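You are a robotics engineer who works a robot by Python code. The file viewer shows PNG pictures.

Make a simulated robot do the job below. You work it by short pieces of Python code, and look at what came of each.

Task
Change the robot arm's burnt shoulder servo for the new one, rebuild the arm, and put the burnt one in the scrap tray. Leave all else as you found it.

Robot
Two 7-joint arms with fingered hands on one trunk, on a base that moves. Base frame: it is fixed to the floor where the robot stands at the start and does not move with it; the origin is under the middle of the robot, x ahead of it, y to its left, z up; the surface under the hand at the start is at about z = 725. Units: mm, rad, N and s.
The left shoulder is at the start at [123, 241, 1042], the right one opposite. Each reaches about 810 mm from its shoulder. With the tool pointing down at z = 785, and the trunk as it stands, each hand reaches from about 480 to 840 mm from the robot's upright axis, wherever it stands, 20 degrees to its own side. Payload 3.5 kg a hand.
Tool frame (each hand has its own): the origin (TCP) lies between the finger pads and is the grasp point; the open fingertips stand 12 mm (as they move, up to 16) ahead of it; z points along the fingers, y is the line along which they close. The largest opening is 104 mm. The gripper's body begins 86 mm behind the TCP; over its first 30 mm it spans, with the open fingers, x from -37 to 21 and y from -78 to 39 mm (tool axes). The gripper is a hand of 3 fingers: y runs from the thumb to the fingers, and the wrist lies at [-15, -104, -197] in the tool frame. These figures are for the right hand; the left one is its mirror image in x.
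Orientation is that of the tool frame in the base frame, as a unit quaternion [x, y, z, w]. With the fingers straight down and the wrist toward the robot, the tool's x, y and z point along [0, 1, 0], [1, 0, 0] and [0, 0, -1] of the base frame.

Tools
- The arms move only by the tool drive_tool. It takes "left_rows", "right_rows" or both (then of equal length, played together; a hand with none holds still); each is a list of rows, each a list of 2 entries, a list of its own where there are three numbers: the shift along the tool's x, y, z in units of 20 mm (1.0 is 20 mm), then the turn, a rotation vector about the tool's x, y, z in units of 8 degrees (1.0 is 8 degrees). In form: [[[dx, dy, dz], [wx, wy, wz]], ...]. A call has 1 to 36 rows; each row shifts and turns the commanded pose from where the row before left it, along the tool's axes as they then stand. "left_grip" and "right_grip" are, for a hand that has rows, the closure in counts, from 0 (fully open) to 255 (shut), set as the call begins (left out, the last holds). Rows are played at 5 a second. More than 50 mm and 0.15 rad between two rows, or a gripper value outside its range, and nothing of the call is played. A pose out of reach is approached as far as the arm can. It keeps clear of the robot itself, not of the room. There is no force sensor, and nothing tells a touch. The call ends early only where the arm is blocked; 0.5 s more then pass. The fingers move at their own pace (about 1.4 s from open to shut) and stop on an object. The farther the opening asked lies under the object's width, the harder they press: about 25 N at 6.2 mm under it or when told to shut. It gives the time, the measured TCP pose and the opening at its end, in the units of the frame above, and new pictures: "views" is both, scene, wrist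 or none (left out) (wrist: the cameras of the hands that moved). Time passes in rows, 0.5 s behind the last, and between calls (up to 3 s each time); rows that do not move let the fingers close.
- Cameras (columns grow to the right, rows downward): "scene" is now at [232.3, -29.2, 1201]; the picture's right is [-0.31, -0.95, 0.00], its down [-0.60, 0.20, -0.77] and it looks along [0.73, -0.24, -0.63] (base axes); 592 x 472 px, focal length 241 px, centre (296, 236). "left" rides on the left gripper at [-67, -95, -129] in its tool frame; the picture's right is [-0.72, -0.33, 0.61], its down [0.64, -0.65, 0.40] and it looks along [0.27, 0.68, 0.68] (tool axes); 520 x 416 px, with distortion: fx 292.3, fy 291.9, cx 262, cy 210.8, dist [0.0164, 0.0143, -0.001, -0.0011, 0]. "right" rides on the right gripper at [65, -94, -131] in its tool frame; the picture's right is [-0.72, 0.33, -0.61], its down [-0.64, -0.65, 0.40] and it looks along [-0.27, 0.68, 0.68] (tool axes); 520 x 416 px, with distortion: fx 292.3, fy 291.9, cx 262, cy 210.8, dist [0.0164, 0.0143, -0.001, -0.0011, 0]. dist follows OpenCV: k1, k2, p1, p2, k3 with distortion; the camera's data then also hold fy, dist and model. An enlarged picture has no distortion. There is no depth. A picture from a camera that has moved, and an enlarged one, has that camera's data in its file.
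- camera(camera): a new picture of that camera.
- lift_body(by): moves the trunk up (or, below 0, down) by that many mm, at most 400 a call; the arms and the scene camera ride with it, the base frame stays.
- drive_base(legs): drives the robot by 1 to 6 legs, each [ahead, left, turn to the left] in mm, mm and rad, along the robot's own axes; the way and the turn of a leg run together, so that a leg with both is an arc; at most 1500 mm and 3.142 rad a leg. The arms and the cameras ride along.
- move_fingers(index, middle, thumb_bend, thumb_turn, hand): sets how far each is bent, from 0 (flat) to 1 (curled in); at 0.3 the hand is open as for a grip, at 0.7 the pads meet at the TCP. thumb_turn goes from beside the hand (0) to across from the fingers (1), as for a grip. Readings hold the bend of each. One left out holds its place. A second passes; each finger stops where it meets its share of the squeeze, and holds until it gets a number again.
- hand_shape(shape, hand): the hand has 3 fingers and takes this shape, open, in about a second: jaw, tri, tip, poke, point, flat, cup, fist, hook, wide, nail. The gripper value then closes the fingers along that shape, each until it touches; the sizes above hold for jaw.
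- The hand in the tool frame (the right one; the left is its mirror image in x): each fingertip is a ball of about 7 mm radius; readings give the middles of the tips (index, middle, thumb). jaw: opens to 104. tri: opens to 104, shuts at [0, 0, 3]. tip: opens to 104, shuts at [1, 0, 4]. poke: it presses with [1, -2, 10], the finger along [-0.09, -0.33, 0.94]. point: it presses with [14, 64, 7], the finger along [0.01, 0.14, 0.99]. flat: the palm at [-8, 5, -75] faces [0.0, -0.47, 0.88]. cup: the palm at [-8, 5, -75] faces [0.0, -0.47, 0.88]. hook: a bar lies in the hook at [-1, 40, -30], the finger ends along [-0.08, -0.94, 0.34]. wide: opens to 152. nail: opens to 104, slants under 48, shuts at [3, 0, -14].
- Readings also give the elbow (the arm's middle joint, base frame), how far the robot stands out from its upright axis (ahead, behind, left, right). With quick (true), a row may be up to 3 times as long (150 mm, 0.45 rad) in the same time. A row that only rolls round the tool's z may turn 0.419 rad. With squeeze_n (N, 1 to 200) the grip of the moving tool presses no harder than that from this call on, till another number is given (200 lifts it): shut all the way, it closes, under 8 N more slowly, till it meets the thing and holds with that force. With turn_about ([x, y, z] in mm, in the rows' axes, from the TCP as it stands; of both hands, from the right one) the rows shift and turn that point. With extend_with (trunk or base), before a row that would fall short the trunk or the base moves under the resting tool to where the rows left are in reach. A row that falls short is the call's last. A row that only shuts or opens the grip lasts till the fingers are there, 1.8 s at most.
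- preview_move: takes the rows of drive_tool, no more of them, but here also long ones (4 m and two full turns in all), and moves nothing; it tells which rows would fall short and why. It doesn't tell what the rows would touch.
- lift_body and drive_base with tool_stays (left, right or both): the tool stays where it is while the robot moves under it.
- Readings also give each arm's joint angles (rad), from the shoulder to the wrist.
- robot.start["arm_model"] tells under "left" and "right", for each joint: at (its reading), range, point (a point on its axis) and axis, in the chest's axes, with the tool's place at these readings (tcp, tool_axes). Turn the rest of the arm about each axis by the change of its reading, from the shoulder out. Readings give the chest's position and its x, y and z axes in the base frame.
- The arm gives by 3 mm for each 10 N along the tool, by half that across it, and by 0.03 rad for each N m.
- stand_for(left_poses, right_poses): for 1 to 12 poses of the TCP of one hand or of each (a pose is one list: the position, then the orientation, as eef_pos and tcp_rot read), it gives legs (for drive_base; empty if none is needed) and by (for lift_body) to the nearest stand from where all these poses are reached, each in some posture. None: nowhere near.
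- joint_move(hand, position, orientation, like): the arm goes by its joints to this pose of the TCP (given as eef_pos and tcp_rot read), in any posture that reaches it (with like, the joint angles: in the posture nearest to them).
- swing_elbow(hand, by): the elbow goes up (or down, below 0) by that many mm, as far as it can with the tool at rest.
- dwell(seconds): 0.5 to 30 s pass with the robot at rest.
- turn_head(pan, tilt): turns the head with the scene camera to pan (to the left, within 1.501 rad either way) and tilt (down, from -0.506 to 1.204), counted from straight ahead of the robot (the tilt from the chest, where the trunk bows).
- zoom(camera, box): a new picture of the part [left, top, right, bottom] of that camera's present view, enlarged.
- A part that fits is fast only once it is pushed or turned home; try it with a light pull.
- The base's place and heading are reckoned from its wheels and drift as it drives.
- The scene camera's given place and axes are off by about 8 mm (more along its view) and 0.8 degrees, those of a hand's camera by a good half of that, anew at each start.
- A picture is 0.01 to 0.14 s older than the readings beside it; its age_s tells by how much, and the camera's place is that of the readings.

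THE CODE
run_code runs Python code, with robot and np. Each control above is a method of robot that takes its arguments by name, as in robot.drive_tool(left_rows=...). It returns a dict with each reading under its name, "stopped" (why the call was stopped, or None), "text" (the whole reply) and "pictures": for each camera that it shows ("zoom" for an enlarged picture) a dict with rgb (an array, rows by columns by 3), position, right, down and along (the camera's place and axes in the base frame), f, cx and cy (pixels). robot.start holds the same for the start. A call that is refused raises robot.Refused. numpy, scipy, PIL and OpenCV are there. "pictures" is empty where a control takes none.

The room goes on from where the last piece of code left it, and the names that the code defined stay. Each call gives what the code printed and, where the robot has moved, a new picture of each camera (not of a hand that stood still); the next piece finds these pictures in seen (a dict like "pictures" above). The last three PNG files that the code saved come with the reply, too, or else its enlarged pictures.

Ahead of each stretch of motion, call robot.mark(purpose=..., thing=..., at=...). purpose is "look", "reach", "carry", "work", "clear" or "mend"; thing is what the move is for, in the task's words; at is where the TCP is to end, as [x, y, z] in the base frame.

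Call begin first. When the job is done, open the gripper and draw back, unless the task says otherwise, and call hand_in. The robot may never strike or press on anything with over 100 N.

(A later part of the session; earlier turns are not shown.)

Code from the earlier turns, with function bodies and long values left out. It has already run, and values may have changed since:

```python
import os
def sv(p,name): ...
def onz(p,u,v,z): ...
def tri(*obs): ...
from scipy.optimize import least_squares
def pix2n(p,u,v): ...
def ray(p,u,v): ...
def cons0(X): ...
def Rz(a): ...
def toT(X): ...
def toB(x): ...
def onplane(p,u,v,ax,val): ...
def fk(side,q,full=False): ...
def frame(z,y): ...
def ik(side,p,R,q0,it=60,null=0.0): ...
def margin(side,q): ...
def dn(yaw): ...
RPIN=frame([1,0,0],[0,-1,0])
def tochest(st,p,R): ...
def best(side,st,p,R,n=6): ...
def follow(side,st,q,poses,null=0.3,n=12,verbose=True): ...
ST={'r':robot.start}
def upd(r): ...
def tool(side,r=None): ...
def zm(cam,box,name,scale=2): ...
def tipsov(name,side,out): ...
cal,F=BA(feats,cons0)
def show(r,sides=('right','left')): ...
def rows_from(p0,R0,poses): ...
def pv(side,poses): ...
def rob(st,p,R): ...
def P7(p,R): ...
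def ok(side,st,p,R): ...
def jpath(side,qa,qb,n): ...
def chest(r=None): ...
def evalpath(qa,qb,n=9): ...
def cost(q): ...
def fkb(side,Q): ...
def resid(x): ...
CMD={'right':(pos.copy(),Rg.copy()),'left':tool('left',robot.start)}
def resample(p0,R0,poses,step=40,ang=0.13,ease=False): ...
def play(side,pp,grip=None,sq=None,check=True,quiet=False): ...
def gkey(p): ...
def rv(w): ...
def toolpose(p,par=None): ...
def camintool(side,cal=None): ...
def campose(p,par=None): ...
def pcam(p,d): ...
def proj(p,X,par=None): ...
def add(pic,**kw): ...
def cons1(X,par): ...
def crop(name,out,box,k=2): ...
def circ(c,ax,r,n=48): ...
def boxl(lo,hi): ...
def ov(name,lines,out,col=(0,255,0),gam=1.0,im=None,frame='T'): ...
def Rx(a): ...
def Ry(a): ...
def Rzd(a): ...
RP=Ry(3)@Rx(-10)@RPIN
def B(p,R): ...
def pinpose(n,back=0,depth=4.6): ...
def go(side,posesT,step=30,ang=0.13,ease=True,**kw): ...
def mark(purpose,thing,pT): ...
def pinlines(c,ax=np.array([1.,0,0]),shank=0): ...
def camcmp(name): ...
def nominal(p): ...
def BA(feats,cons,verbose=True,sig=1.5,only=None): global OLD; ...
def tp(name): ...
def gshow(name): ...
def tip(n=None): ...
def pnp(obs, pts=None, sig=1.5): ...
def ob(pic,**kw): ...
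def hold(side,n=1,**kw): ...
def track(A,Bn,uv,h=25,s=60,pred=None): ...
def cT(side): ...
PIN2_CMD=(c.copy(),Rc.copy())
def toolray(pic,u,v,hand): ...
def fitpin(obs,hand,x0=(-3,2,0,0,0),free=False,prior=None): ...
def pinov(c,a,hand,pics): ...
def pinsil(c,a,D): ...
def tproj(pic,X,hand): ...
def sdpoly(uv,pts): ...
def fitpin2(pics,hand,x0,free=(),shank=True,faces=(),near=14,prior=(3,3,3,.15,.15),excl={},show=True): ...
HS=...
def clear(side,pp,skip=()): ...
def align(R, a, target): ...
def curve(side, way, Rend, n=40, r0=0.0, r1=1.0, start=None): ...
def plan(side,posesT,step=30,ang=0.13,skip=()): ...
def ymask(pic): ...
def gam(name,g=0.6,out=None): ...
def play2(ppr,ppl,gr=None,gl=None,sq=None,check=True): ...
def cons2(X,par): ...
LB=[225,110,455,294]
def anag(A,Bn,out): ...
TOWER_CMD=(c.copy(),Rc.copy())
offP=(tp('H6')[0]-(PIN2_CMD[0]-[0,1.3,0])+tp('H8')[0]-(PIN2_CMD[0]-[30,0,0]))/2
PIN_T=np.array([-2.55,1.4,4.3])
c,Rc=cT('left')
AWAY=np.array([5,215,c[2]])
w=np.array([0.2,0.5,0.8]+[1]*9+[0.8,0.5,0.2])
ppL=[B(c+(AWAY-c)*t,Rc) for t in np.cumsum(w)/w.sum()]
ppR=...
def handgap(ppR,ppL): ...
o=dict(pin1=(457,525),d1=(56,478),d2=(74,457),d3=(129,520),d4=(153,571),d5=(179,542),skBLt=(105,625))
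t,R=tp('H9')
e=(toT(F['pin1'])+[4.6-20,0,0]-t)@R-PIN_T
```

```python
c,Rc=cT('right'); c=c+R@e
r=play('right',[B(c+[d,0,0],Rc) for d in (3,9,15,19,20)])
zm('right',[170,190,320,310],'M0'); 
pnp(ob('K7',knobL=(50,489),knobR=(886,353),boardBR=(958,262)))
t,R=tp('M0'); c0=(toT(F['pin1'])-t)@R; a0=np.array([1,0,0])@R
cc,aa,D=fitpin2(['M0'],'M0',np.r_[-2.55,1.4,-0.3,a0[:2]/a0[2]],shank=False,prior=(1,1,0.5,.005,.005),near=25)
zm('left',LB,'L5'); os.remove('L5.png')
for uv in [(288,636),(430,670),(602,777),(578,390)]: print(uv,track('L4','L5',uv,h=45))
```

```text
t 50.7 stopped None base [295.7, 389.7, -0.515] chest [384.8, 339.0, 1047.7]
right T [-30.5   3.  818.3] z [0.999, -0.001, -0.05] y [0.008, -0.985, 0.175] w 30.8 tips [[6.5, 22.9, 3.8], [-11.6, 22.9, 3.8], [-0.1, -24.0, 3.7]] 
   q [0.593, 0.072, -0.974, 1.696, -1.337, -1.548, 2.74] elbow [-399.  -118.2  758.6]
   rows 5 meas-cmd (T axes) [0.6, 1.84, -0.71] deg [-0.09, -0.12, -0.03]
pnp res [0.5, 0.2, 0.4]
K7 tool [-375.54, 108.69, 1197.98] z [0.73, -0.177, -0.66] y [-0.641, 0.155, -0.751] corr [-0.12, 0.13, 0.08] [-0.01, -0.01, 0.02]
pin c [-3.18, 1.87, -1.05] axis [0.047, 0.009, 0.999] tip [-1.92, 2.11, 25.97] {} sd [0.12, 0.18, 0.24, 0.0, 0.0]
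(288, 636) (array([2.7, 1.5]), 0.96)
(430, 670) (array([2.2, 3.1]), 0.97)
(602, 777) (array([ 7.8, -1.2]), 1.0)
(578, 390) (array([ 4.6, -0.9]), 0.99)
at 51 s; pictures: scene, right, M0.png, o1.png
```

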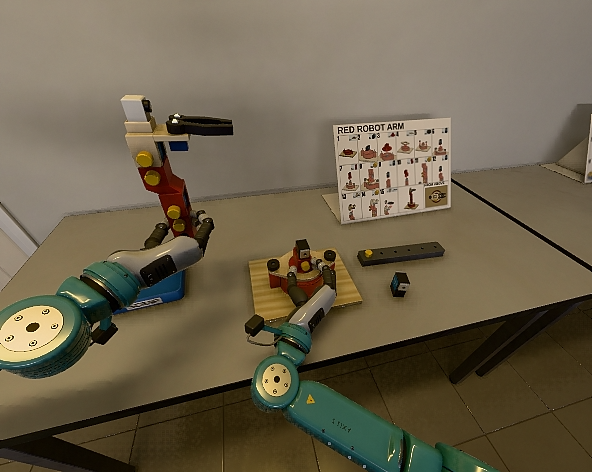

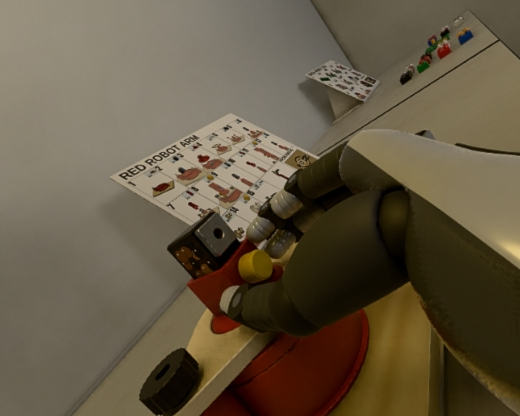

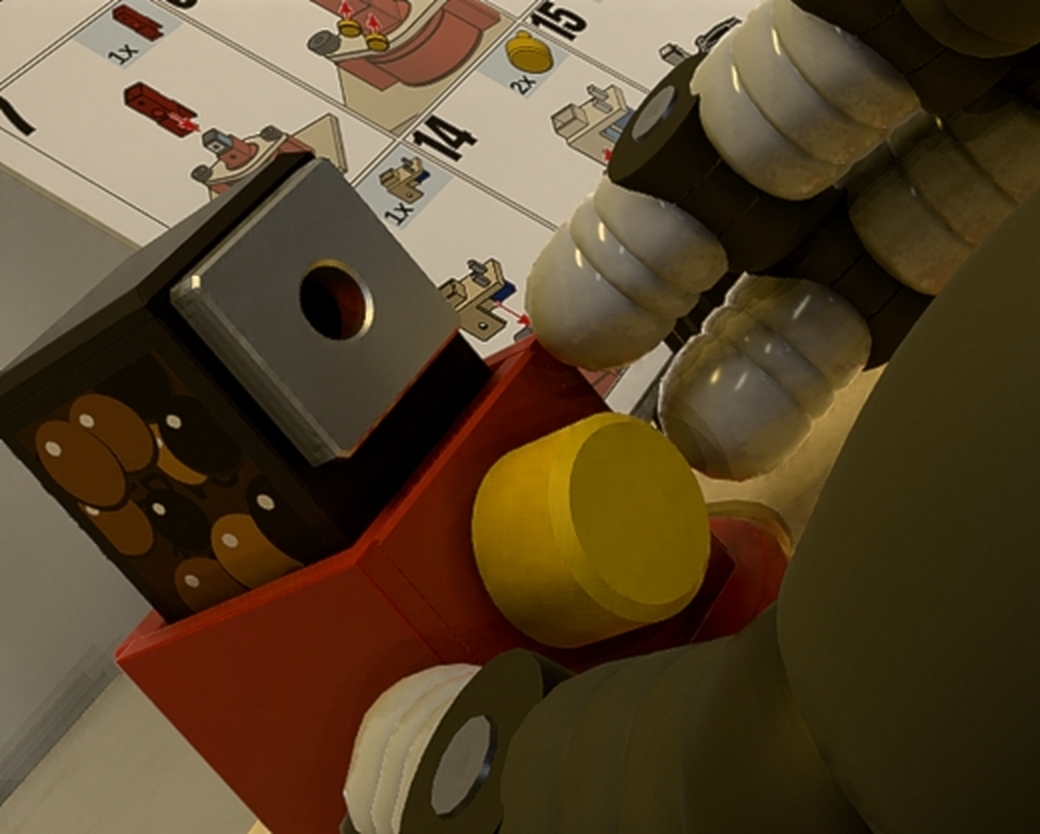

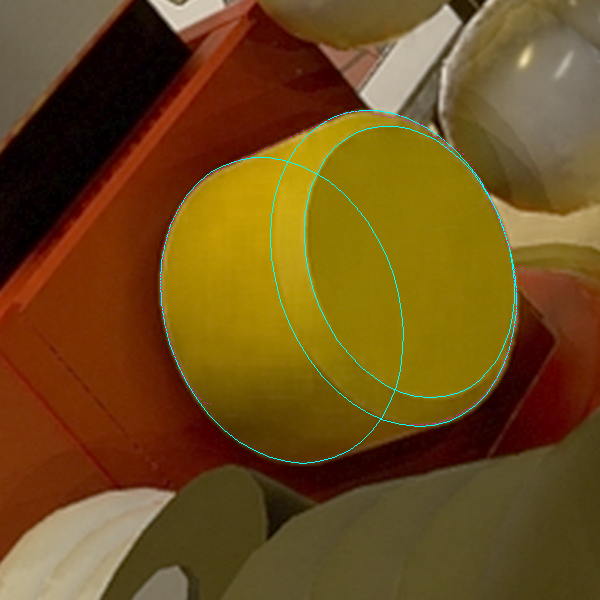

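```python
r=ST['r']; print({k:r[k] for k in r if k.startswith('left')})
zm('scene',[85,85,275,265],'K8'); zm('left',[40,130,440,416],'L6')
```

```text
{'left_eef_pos': [883.0, 202.3, 947.4], 'left_tcp_rot': [0.692, -0.149, 0.691, 0.149], 'left_gripper_width': 23.6, 'left_shape': 'jaw', 'left_bend': [0.61, 0.6, 0.59, 1.0], 'left_fingertips': [[-5.9, 18.8, 3.9], [9.9, 19.6, 3.9], [0.8, -22.8, 3.1]], 'left_joint angles': [2.066, 0.904, -2.124, 2.307, -0.487, -0.906, 0.483], 'left_elbow': [806.3, 630.6, 1067.8]}
at 51 s; pictures: K8.png, L6.png
```

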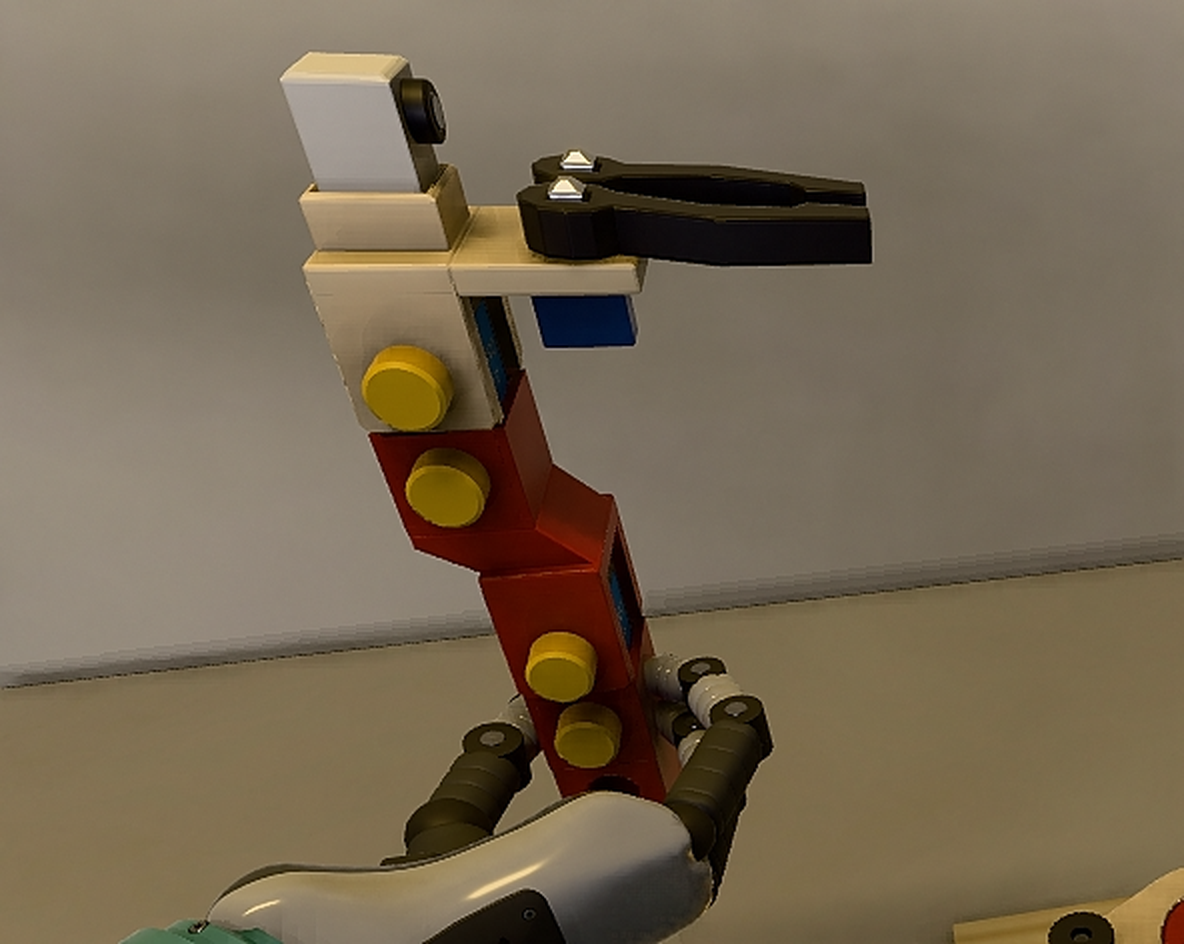

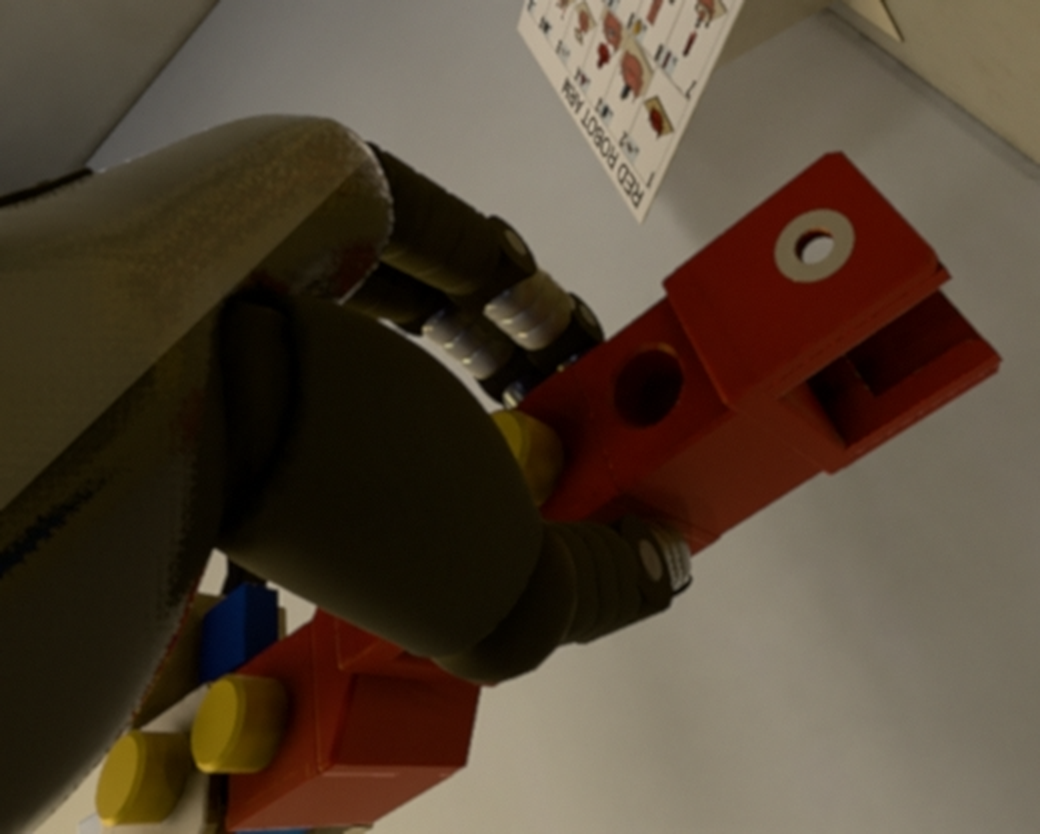

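```python
TW={k:toT(F[k]) for k in ('hole2','big2','pin3','pin4','pin5','pin6','pegF','pegB')}
print({k:v.round(1).tolist() for k,v in TW.items()})
def fitrigid(model,obs,c,x0=None,sig=2.0,prior=None):
    # pose of a part (T axes): rotation about c, then shift
    def X(x,k): return rv(x[3:])@(model[k]-c)+c+x[:3]
    def f(x):
        r=np.concatenate([(proj(p,toB(X(x,k)))-[u,v])/sig for p,k,u,v in obs])
        return r if prior is None else np.r_[r,(x-x0)/prior]
    s=least_squares(f,np.zeros(6) if x0 is None else x0,x_scale=[1,1,1,.01,.01,.01],loss='soft_l1')
    sd=np.sqrt(np.diag(np.linalg.pinv(s.jac.T@s.jac)))
    print('shift',s.x[:3].round(2).tolist(),'deg',np.degrees(s.x[3:]).round(2).tolist(),'sd',sd[:3].round(2).tolist(),np.degrees(sd[3:]).round(2).tolist(),'res',[round(float(np.linalg.norm(proj(p,toB(X(s.x,k)))-[u,v])),1) for p,k,u,v in obs])
    return s.x
cG=np.array([1.3,-0.3,906])
x=fitrigid(TW,ob('L6',hole2=(814,246),big2=(648,387),pin5=(217,722),pin6=(122,779))+ob('K8',pin3=(584,742),pin4=(557,673),pin5=(442,494),pin6=(404,396),pegF=(566,178),pegB=(576,151)),cG,x0=np.array([8,215,42,0,0,0.]))
```

```text
{'hole2': [-23.2, -0.3, 843.2], 'big2': [-18.2, -0.2, 884.5], 'pin3': [-31.0, -0.6, 914.2], 'pin4': [-35.1, -0.8, 943.2], 'pin5': [-31.2, 13.6, 1000.1], 'pin6': [-35.3, 13.1, 1029.4], 'pegF': [-12.5, -32.0, 1072.7], 'pegB': [13.7, -31.9, 1072.6]}
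shift [7.48, 218.4, 42.38] deg [2.47, -0.7, 1.77] sd [0.9, 1.15, 0.37] [0.33, 0.53, 1.07] res [6.0, 7.4, 4.8, 1.7, 6.8, 7.1, 5.1, 1.4, 0.3, 0.2]
at 51 s; pictures: none, as the robot has not moved
```

```python
c,Rc=cT('right'); c=c+Rc@np.array([-0.4,0.2,-0.3]); PIN1_CMD=(c.copy(),Rc.copy())
r=play('right',[B(c,Rc)],grip=255,sq=14,check=False)
zm('right',[170,190,320,310],'M1'); os.remove('M1.png')
print('servo shift on closing',[track('M0','M1',uv,h=40) for uv in [(337,300),(70,435),(240,520)]])
mark('work','lower shoulder pin',c+[-30,0,0])
r=play('right',[B(c+[-d,0,0],Rc) for d in (1.5,3.5,6,9,13,18,24,30)])
zm('right',[150,200,300,320],'M2'); zm('scene',[270,230,350,294],'K9')
def lean(a,b):
    zm('left',LB,b); os.remove(b+'.png'); print('t',ST['r']['t'],'lean',[track(a,b,uv,h=45) for uv in [(288,636),(430,670),(602,777),(578,390)]],ST['r']['left_bend'])
lean('L5','L7')
```

```text
t 52.4 stopped None base [295.7, 389.7, -0.514] chest [384.7, 339.1, 1047.7]
right T [-30.8   2.4 818.5] z [0.999, -0.001, -0.05] y [0.008, -0.985, 0.175] w 16.1 tips [[5.4, 21.3, 3.6], [-11.2, 17.0, 2.6], [-0.5, -10.3, 1.8]] 
   q [0.592, 0.073, -0.974, 1.7, -1.337, -1.546, 2.74] elbow [-399.  -118.2  758.6]
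   rows 1 meas-cmd (T axes) [0.62, 1.53, -0.17] deg [-0.09, -0.12, -0.03]
servo shift on closing [(array([ 4. , -1.5]), 0.99), (array([2.3, 1.9]), 0.96), (array([ 4.7, -1. ]), 0.97)]
t 54.7 stopped None base [295.7, 389.7, -0.515] chest [384.7, 339.0, 1047.8]
right T [-58.9   3.5 818.8] z [0.999, 0.003, -0.051] y [0.012, -0.985, 0.174] w 0.0 tips [[5.4, 9.5, 4.2], [-11.0, 8.4, 3.4], [0.4, -4.9, 4.1]] 
   q [0.539, 0.106, -1.018, 1.787, -1.368, -1.595, 2.719] elbow [-418.1 -124.6  754.4]
   rows 8 meas-cmd (T axes) [2.47, 2.56, 0.13] deg [-0.01, -0.08, 0.2]
t 54.7 lean [(array([10.9, -6.2]), 0.95), (array([ 16.8, -12. ]), 0.96), (array([ 10.2, -10.7]), 1.0), (array([  8.8, -14.3]), 0.99)] [0.62, 0.62, 0.6, 1.0]
at 55 s; pictures: scene, right, M2.png, K9.png
```

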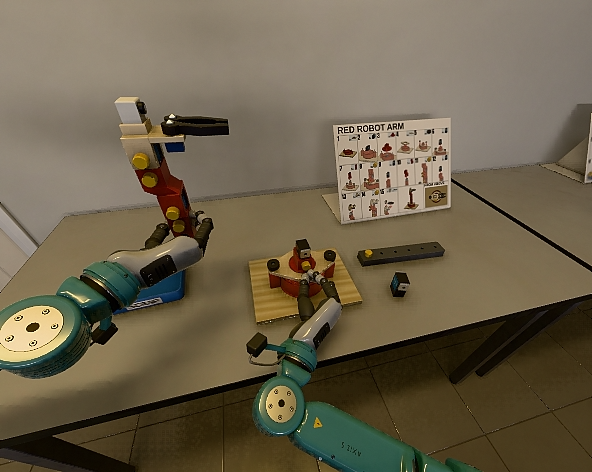

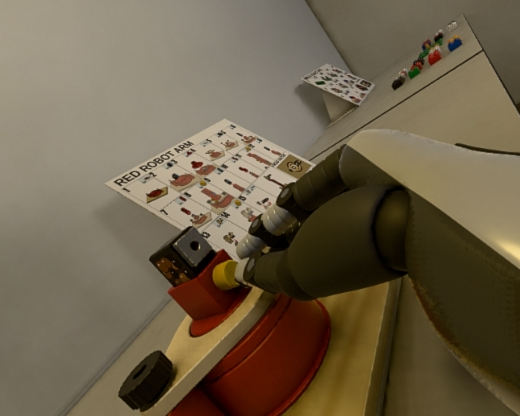

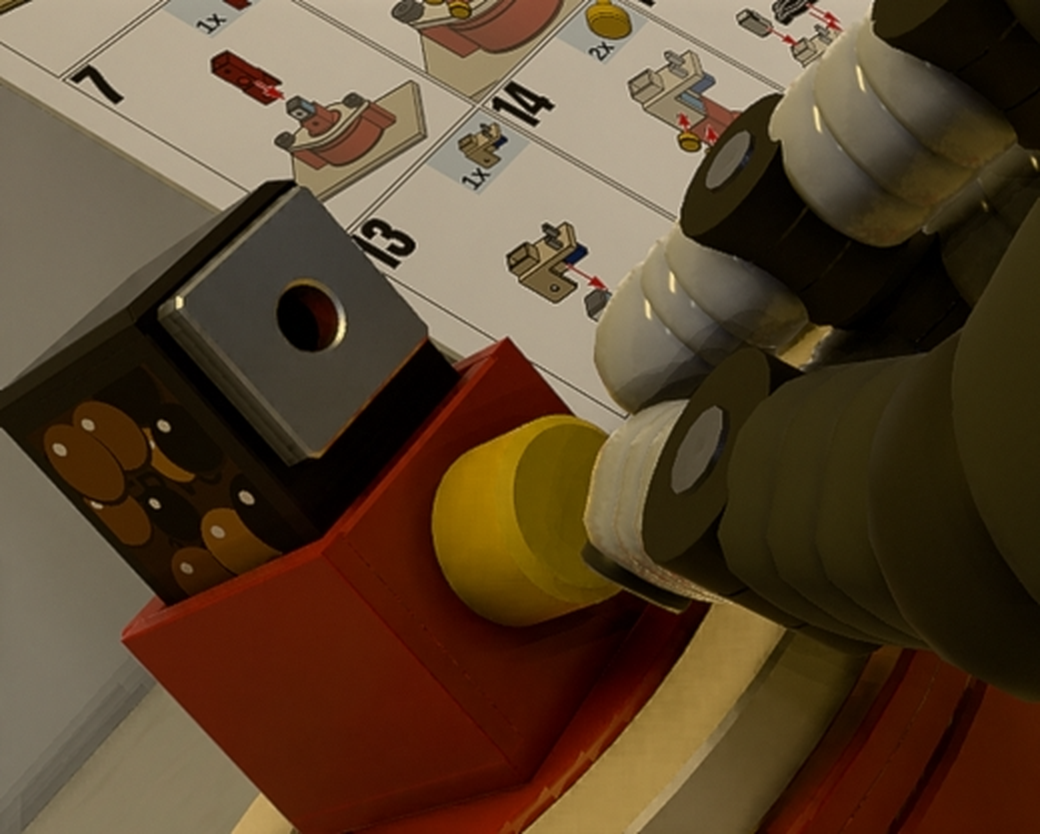

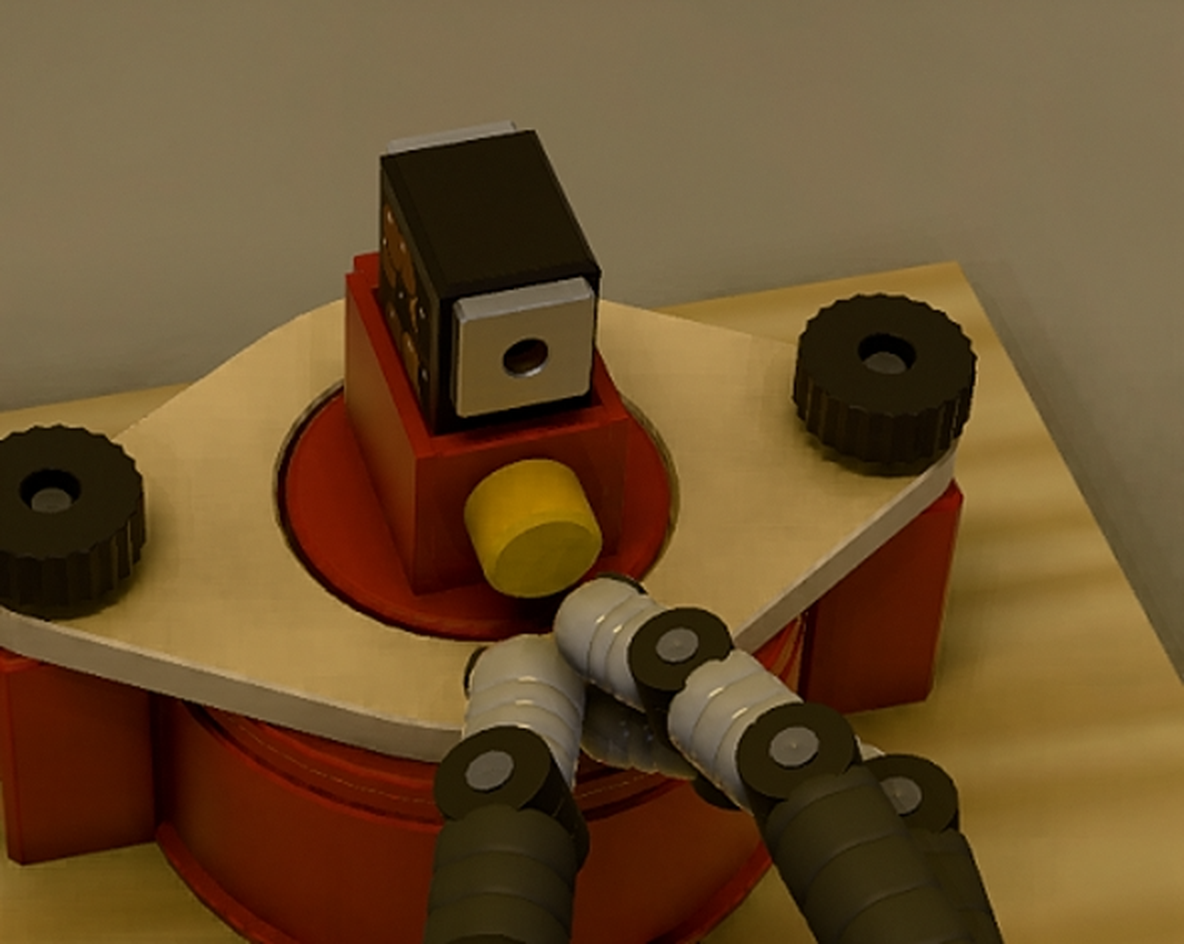

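```python
r=ST['r']; print({k:r[k] for k in r if k.startswith('left')})
zm('scene',[85,85,275,265],'K10'); zm('left',[40,130,440,416],'L8'); os.remove('K10.png'); os.remove('L8.png')
anag('K8','K10','o1.png'); anag('L6','L8','o2.png'); gam('M1',0.7,'o3.png')
```

```text
{'left_eef_pos': [883.0, 202.3, 947.4], 'left_tcp_rot': [0.692, -0.149, 0.69, 0.149], 'left_gripper_width': 22.5, 'left_shape': 'jaw', 'left_bend': [0.62, 0.62, 0.6, 1.0], 'left_fingertips': [[-6.8, 17.3, 4.1], [10.2, 18.8, 3.5], [-0.8, -20.0, 2.0]], 'left_joint angles': [2.066, 0.904, -2.124, 2.307, -0.489, -0.906, 0.483], 'left_elbow': [806.3, 630.6, 1067.8]}
at 55 s; pictures: o1.png, o2.png, o3.png
```

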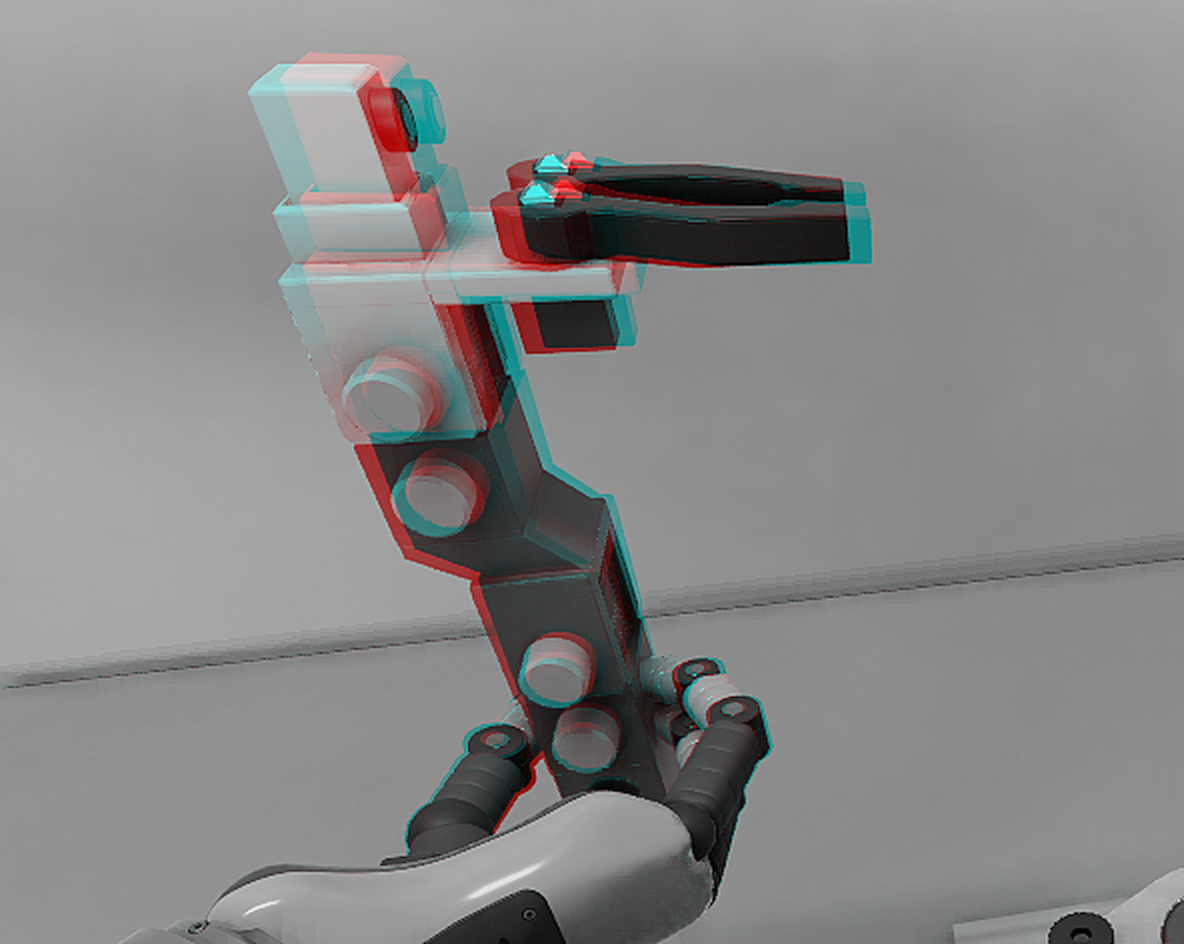

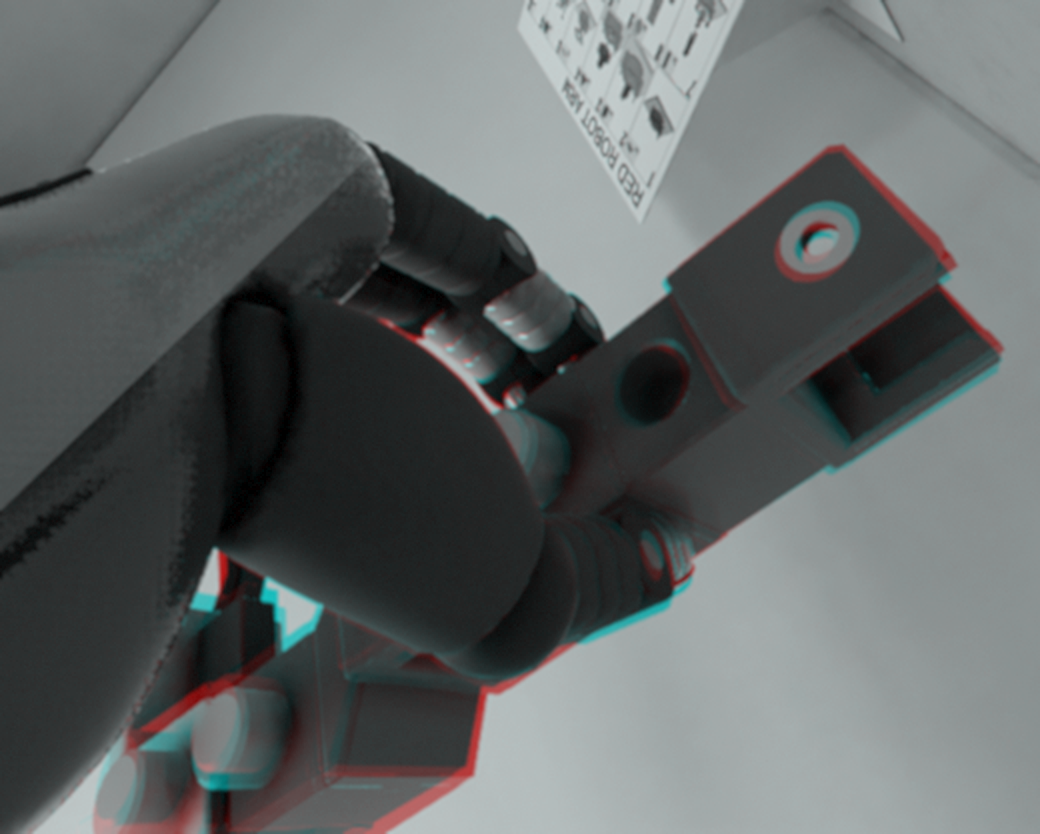

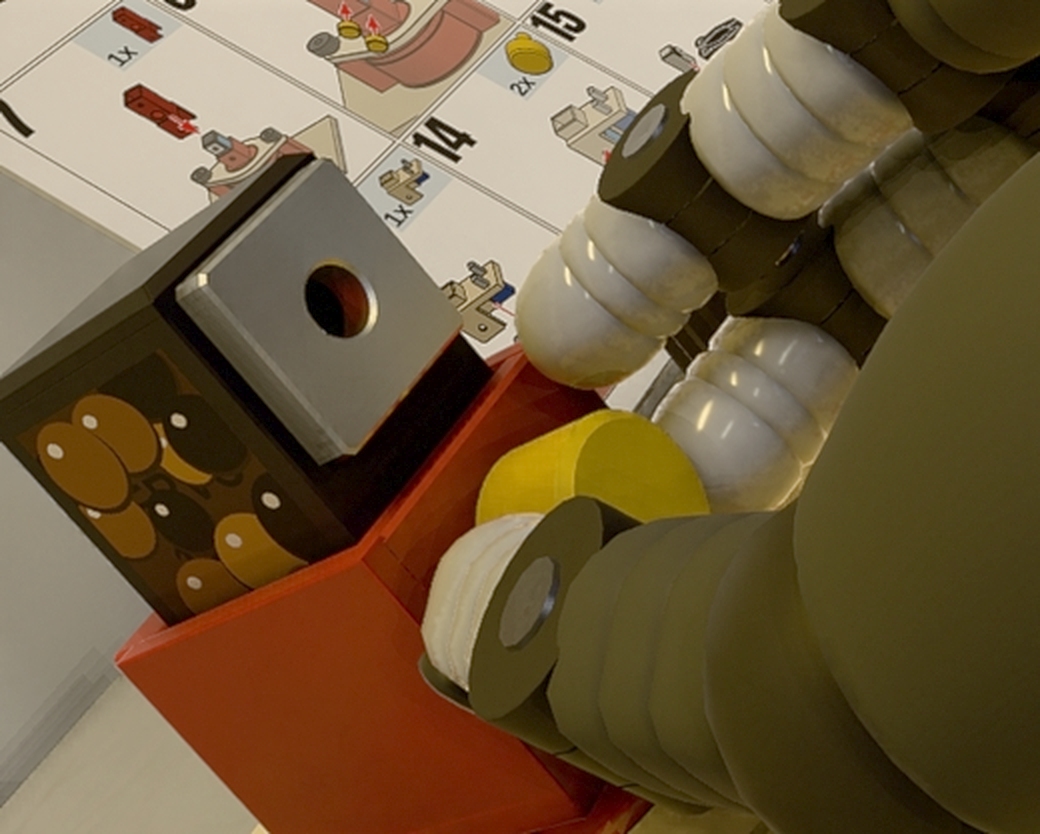

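```python
x=fitrigid(TW,ob('L8',hole2=(818,239),big2=(654,383),pin5=(217,735),pin6=(117,795))+ob('K10',pin3=(582,746),pin4=(552,677),pin5=(430,501),pin6=(386,404),pegF=(538,182),pegB=(551,154)),cG,x0=np.array([8,215,42,0,0,0.]))
m,Rm=camintool('left'); print('left cam in tool',m)
REST=np.array([-128,275,807.0])
c,Rc=cT('left')
ppL=resample(*CMD['left'],[B(*q) for q in curve('left',[[-60,255,925],[-120,274,865],REST+[0,0,9]],Rc)],step=14,ease=True); print(len(ppL)); clear('left',ppL)
print(pv('left',ppL+[B(REST-[0,0,3],Rc),B(REST+[0,0,60],Rc),B([-40,150,945],Rc),B(TOWER_CMD[0]+[0,0,36],Rc),B(*TOWER_CMD)])['text'][:300])
pnp(ob('K9',knobL=(50,489),knobR=(886,353),boardBR=(958,262)))
print('pin1 now',toT(tri(('K9',545,558),('M2',575,507))[0]), onplane('K9',545,558,2,814.5), onplane('K7',534,564,2,814.5))
RP2=Rzd(-0.5)@Ry(1)@Rx(-10)@RPIN
p1=toT(F['pin1'])+[0.3,-1.6,0.2]; off1=np.array([1.2,0.6,-1.5])
e=p1-RP2@np.array([-2.7,1.5,-0.2])-off1; print(e,PIN1_CMD[0],cT('right')[0])
ppR=[CMD['right']]*3+resample(*CMD['right'],[B(e+[-15,0,0],RP2)],step=5)
handgap(ppR,ppL)
```

```text
shift [7.32, 219.37, 41.41] deg [0.81, -1.26, 2.2] sd [1.0, 1.23, 0.44] [0.37, 0.62, 1.19] res [6.1, 8.7, 4.6, 3.7, 6.9, 8.0, 6.6, 3.7, 1.9, 0.9]
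left cam in tool [ -64.2  -87.1 -133.9]
18
clear {'table': (44, 17, 10)}
left hand would fall short: row 7, 8, 9, 10, 11, 12, 13, 14, 15, 20, 21 (row 7: joint 4 at its end (1 is at the shoulder); short by 7.0 mm and 0.0 rad; the last pose is in reach with the trunk moved by -50.0 mm; with extend_with the robot looks for a place from which the rows are in reach)
left fing
pnp res [0.5, 0.2, 0.5]
K9 tool [-375.45, 108.68, 1197.98] z [0.73, -0.177, -0.66] y [-0.642, 0.155, -0.751] corr [-0.16, 0.16, 0.08] [-0.01, -0.01, 0.02]
pin1 now [-30.6  -1.1 815.4] [-30.9  -2.1 814.5] [-31.7  -0.2 814.5]
[-31.4  -0.7 818.6] [-31.4   0.9 818.7] [-61.4   0.9 818.7]
gap [114, 112, 109, 106, 103, 96, 90, 86, 82, 79, 77, 74, 70, 67, 66, 67, 68, 70]
at 55 s; pictures: scene
```

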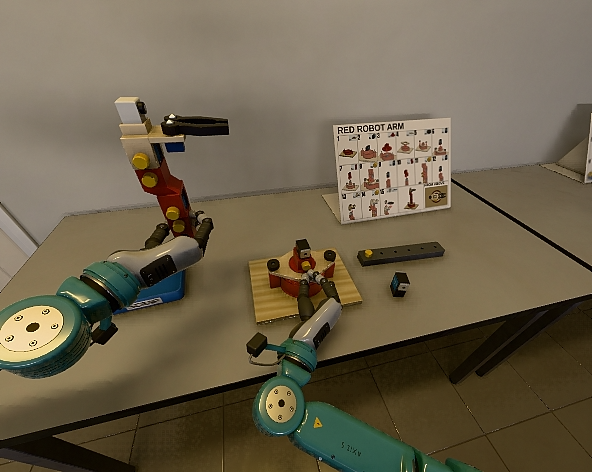

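```python
for REST in (np.array([-128,275,807.0]),np.array([-122,250,807.0])):
    ppL=resample(*CMD['left'],[B(*q) for q in curve('left',[[-12,228,895],[-60,REST[1]-8,845],[-110,REST[1],824],REST+[0,0,9]],Rc)],step=14,ease=True); print(len(ppL)); clear('left',ppL)
    print(pv('left',ppL+[B(REST-[0,0,3],Rc),B(REST+[0,0,15],Rc),B([-60,230,850],Rc),B([-15,150,940],Rc),B(TOWER_CMD[0]+[0,0,36],Rc),B(*TOWER_CMD)])['text'][:400])
    handgap(ppR,ppL)
    print('camera',REST+RPIN@m)
```

```text
18
clear {'table': (21, 12, 10)}
every row is in reach
left fingertips at the last pose, as now bent (base frame): [[782.0, -8.0, 900.0], [781.0, -8.0, 916.0], [797.0, 27.0, 905.0]]
gap [112, 108, 103, 97, 93, 89, 89, 90, 90, 90, 90, 88, 86, 81, 77, 72, 70, 70]
camera [-261.9  362.1  742.8]
17
clear {'table': (21, 11, 10)}
every row is in reach
left fingertips at the last pose, as now bent (base frame): [[782.0, -8.0, 900.0], [781.0, -7.0, 916.0], [797.0, 27.0, 905.0]]
gap [113, 109, 105, 99, 93, 88, 83, 81, 76, 72, 68, 65, 63, 58, 53, 50, 49]
camera [-255.9  337.1  742.8]
at 55 s; pictures: scene
```

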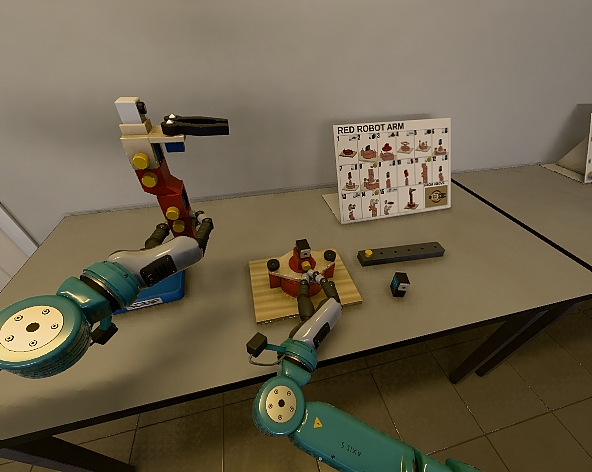

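```python
REST=np.array([-123,272,807.0]); c,Rc=cT('left')
ppL=resample(*CMD['left'],[B(*q) for q in curve('left',[[-12,228,895],[-58,REST[1]-8,845],[-106,REST[1],824],REST+[0,0,7]],Rc)],step=14,ease=True)
mark('mend','upper part of the robot arm, rested on the table',REST)
r=play2(ppR,ppL,gr=185)
zm('left',LB,'L9'); zm('right',[170,190,320,310],'M3'); zm('scene',[270,230,350,294],'K11'); os.remove('K11.png'); os.remove('M3.png')
print([track('L2','L9',uv,h=45) for uv in [(288,624),(430,650),(610,750)]])
```

```text
t 58.6 stopped None base [295.7, 389.7, -0.515] chest [385.6, 339.3, 1048.4]
right T [-45.8  -1.4 817.3] z [1.0, -0.005, -0.023] y [-0.001, -0.985, 0.171] w 30.1 tips [[6.2, 21.3, 3.1], [-10.9, 20.5, 4.4], [0.2, -21.3, 2.6]] 
   q [0.567, 0.094, -0.998, 1.719, -1.368, -1.576, 2.772] elbow [-409.5 -120.1  759.5]
left T [-122.7  273.3  813.3] z [1.0, 0.002, -0.003] y [0.002, -1.0, 0.001] w 22.0 tips [[-6.8, 17.3, 4.1], [10.2, 18.8, 3.5], [-0.8, -20.0, 2.0]] 
   q [1.41, 1.134, -2.164, 2.424, -1.204, -1.072, 0.485] elbow [-314.4  625.3  964.6]
right meas-cmd [0.59, -0.68, -1.27] [0.16, 0.33, 0.18]
left meas-cmd [0.34, 1.31, -0.7] [-0.03, 0.16, 0.14]
[(array([24. , -7.1]), 0.93), (array([27.1, -5.1]), 0.95), (array([14.6,  2.7]), 0.99)]
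at 59 s; pictures: scene, right, left, L9.png
```

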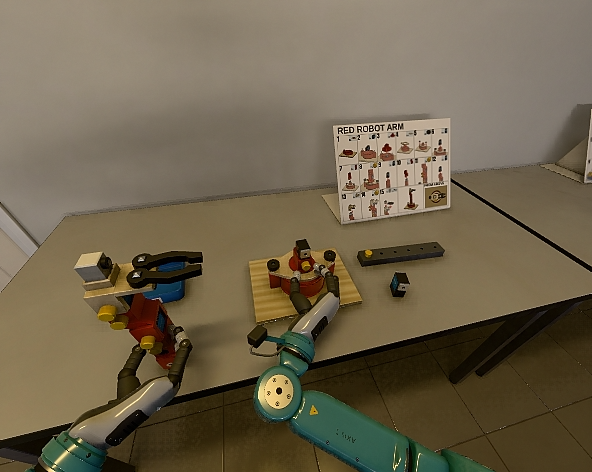

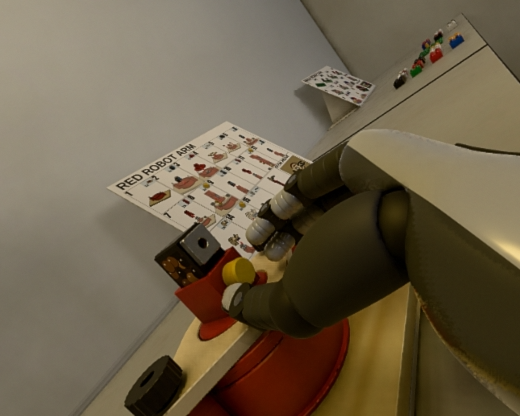

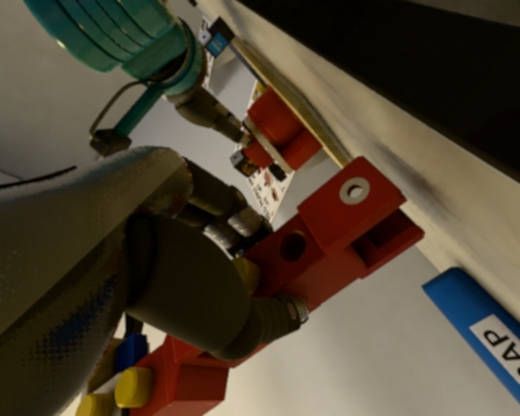

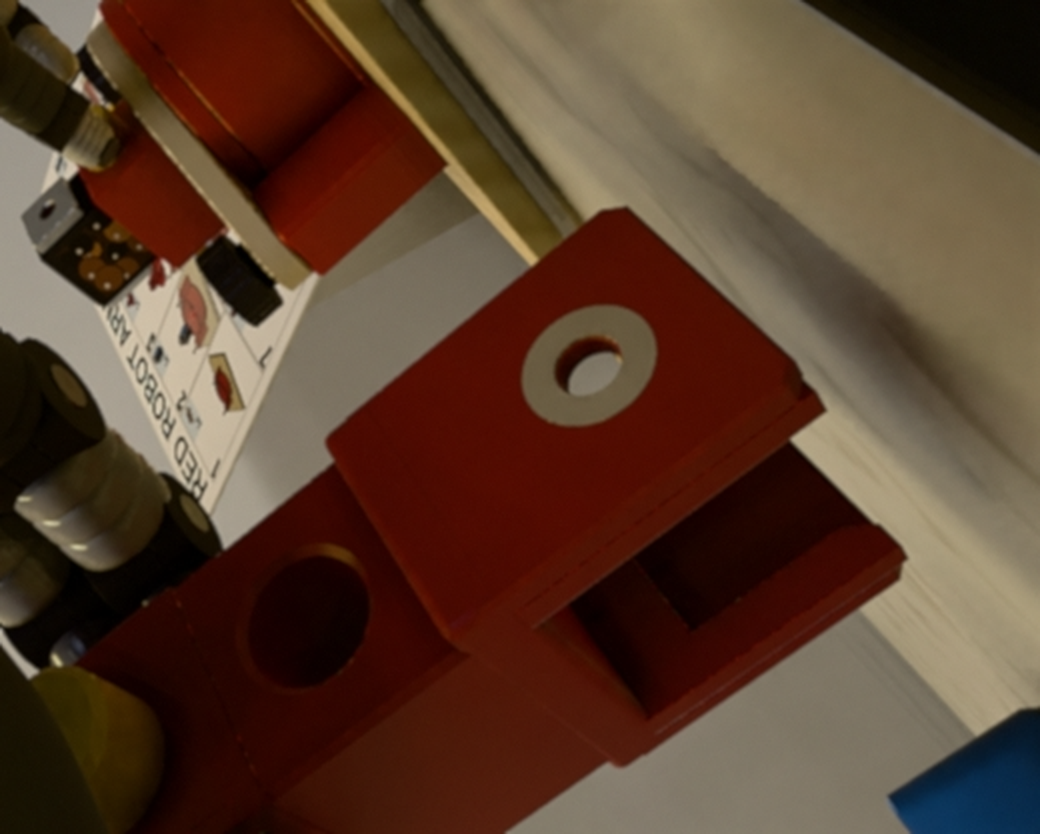

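```python
pnp(ob('K11',knobL=(50,489),knobR=(886,353),boardBR=(958,262)))
print('K9->K11',track('K9','K11',(545,557),h=45),track('K9','K11',(525,357),h=45))
cc,aa,D=fitpin2(['M3'],'M3',[-2.5,1.5,14.8,0.02,-0.04],shank=False,prior=(2,2,2,.01,.01),near=25)
c,Rc=cT('right'); print('implied true tcp',p1-Rc@cc,'cmd',c)
```

```text
pnp res [0.5, 0.3, 0.4]
K11 tool [-376.01, 108.68, 1198.72] z [0.73, -0.177, -0.66] y [-0.642, 0.155, -0.751] corr [-0.01, 0.05, -0.28] [0.0, 0.01, 0.03]
K9->K11 (array([-0.7,  2.8]), 0.68) (array([-0.9,  2.7]), 0.99)
pin c [-1.68, 0.56, 13.87] axis [0.021, -0.039, 0.999] tip [-1.1, -0.5, 40.89] {} sd [0.15, 0.24, 0.36, 0.01, 0.01]
implied true tcp [-44.3  -1.1 816.5] cmd [-46.4  -0.7 818.6]
at 59 s; pictures: o1.png
```

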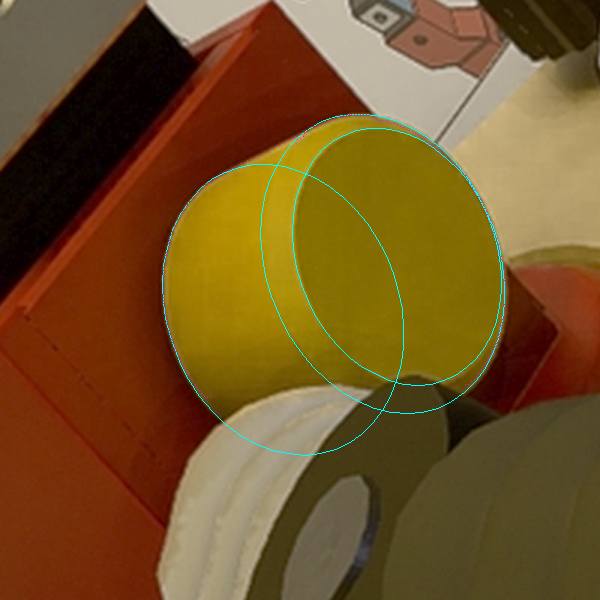

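```python
c,Rc=cT('right'); d=Rc@np.array([0.5,-0.4,14.4]); cl,Rl=cT('left')
ppR=[B(c+d*t,Rc) for t in (0.2,0.55,0.85,1.0)]
ppL=[B(cl+[0,0,-z],Rl) for z in (2.5,4.5,6.2,7.3)]
mark('mend','lower shoulder pin, gripped anew',c+d)
r=play2(ppR,ppL)
zm('left',LB,'L10'); zm('right',[170,190,320,310],'M4'); os.remove('L10.png'); os.remove('M4.png')
print([track('L9','L10',uv,h=45) for uv in [(310,617),(455,645),(625,755),(590,366)]])
cc,aa,D=fitpin2(['M4'],'M4',[-2.5,1.5,0,0.02,-0.04],shank=False,prior=(2,2,2,.01,.01),near=25)
```

```text
t 60.0 stopped None base [295.7, 389.7, -0.515] chest [385.6, 339.3, 1048.4]
right T [-31.2   0.2 817.9] z [1.0, -0.007, -0.023] y [-0.003, -0.985, 0.172] w 30.1 tips [[6.2, 21.3, 3.1], [-10.9, 20.5, 4.4], [0.2, -21.3, 2.6]] 
   q [0.595, 0.075, -0.981, 1.672, -1.354, -1.555, 2.784] elbow [-402.9 -116.7  759.4]
left T [-122.2  273.7  806.4] z [1.0, 0.002, -0.003] y [0.002, -1.0, 0.001] w 22.0 tips [[-6.8, 17.3, 4.1], [10.2, 18.8, 3.5], [-0.8, -20.0, 2.0]] 
   q [1.395, 1.124, -2.164, 2.398, -1.223, -1.075, 0.503] elbow [-313.1  620.3  961.5]
right meas-cmd [0.87, 0.49, -0.84] [0.08, 0.3, 0.11]
left meas-cmd [0.8, 1.74, -0.3] [-0.03, 0.16, 0.14]
[(array([1., 0.]), 0.95), (array([ 0.9, -0.5]), 0.98), (array([-0.4,  0.7]), 1.0), (array([1.3, 1.5]), 0.91)]
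pin c [-2.3, 1.37, -0.21] axis [0.017, -0.038, 0.999] tip [-1.85, 0.35, 26.82] {} sd [0.14, 0.2, 0.29, 0.01, 0.01]
at 60 s; pictures: scene, right, left, o1.png
```

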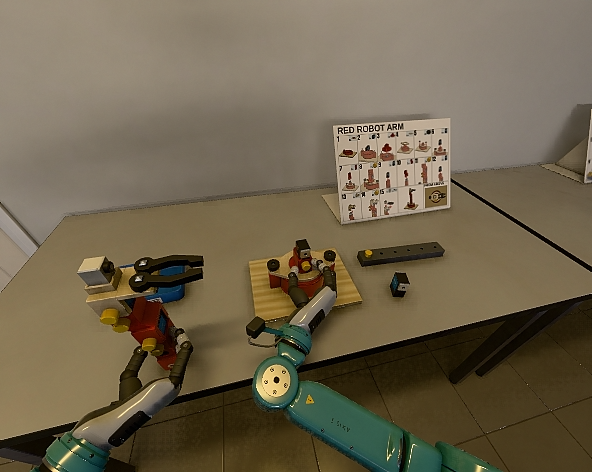

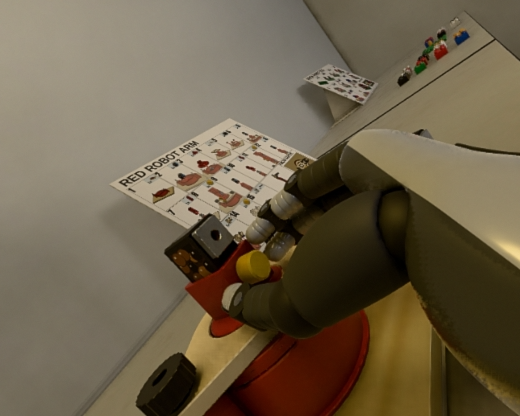

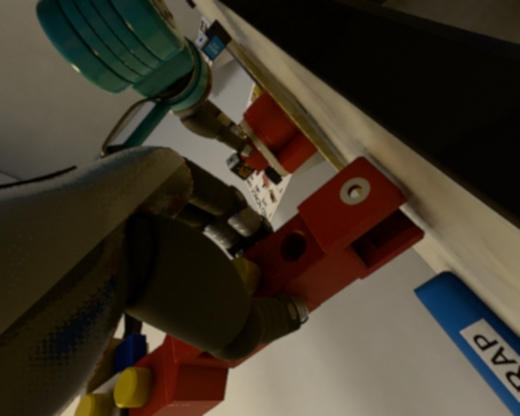

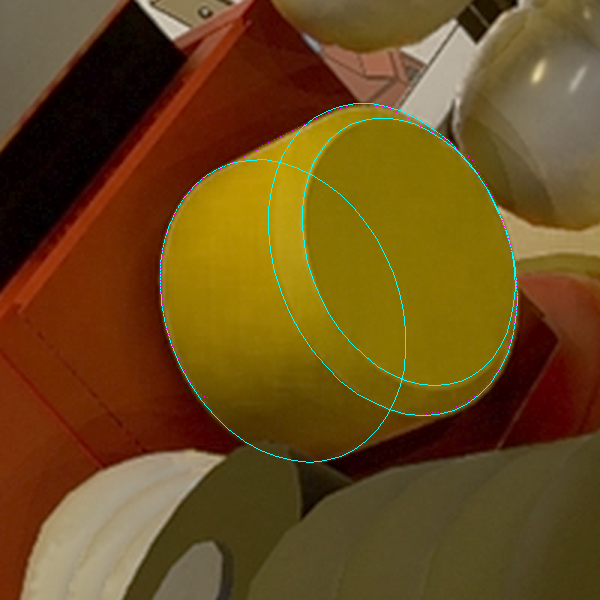

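```python
PIN1_CMD=cT('right')
r=hold('right',grip=255,sq=22)
zm('right',[170,190,320,310],'M5'); gam('M5',0.7)
zm('left',[335,135,455,265],'L11',scale=1.5); gam('L11',0.7)
```

```text
t 61.7 stopped None base [295.7, 389.7, -0.514] chest [385.6, 339.4, 1048.4]
right T [-31.3   0.3 817.9] z [1.0, -0.006, -0.026] y [-0.001, -0.985, 0.172] w 10.9 tips [[5.3, 11.2, 3.8], [-11.0, 13.1, 4.4], [0.7, -12.8, 3.6]] 
   q [0.595, 0.075, -0.983, 1.674, -1.354, -1.555, 2.784] elbow [-402.9 -116.7  759.4]
   rows 1 meas-cmd (T axes) [0.69, 0.63, -0.84] deg [0.12, 0.49, 0.17]
at 62 s; pictures: scene, right, M5.png, L11.png
```

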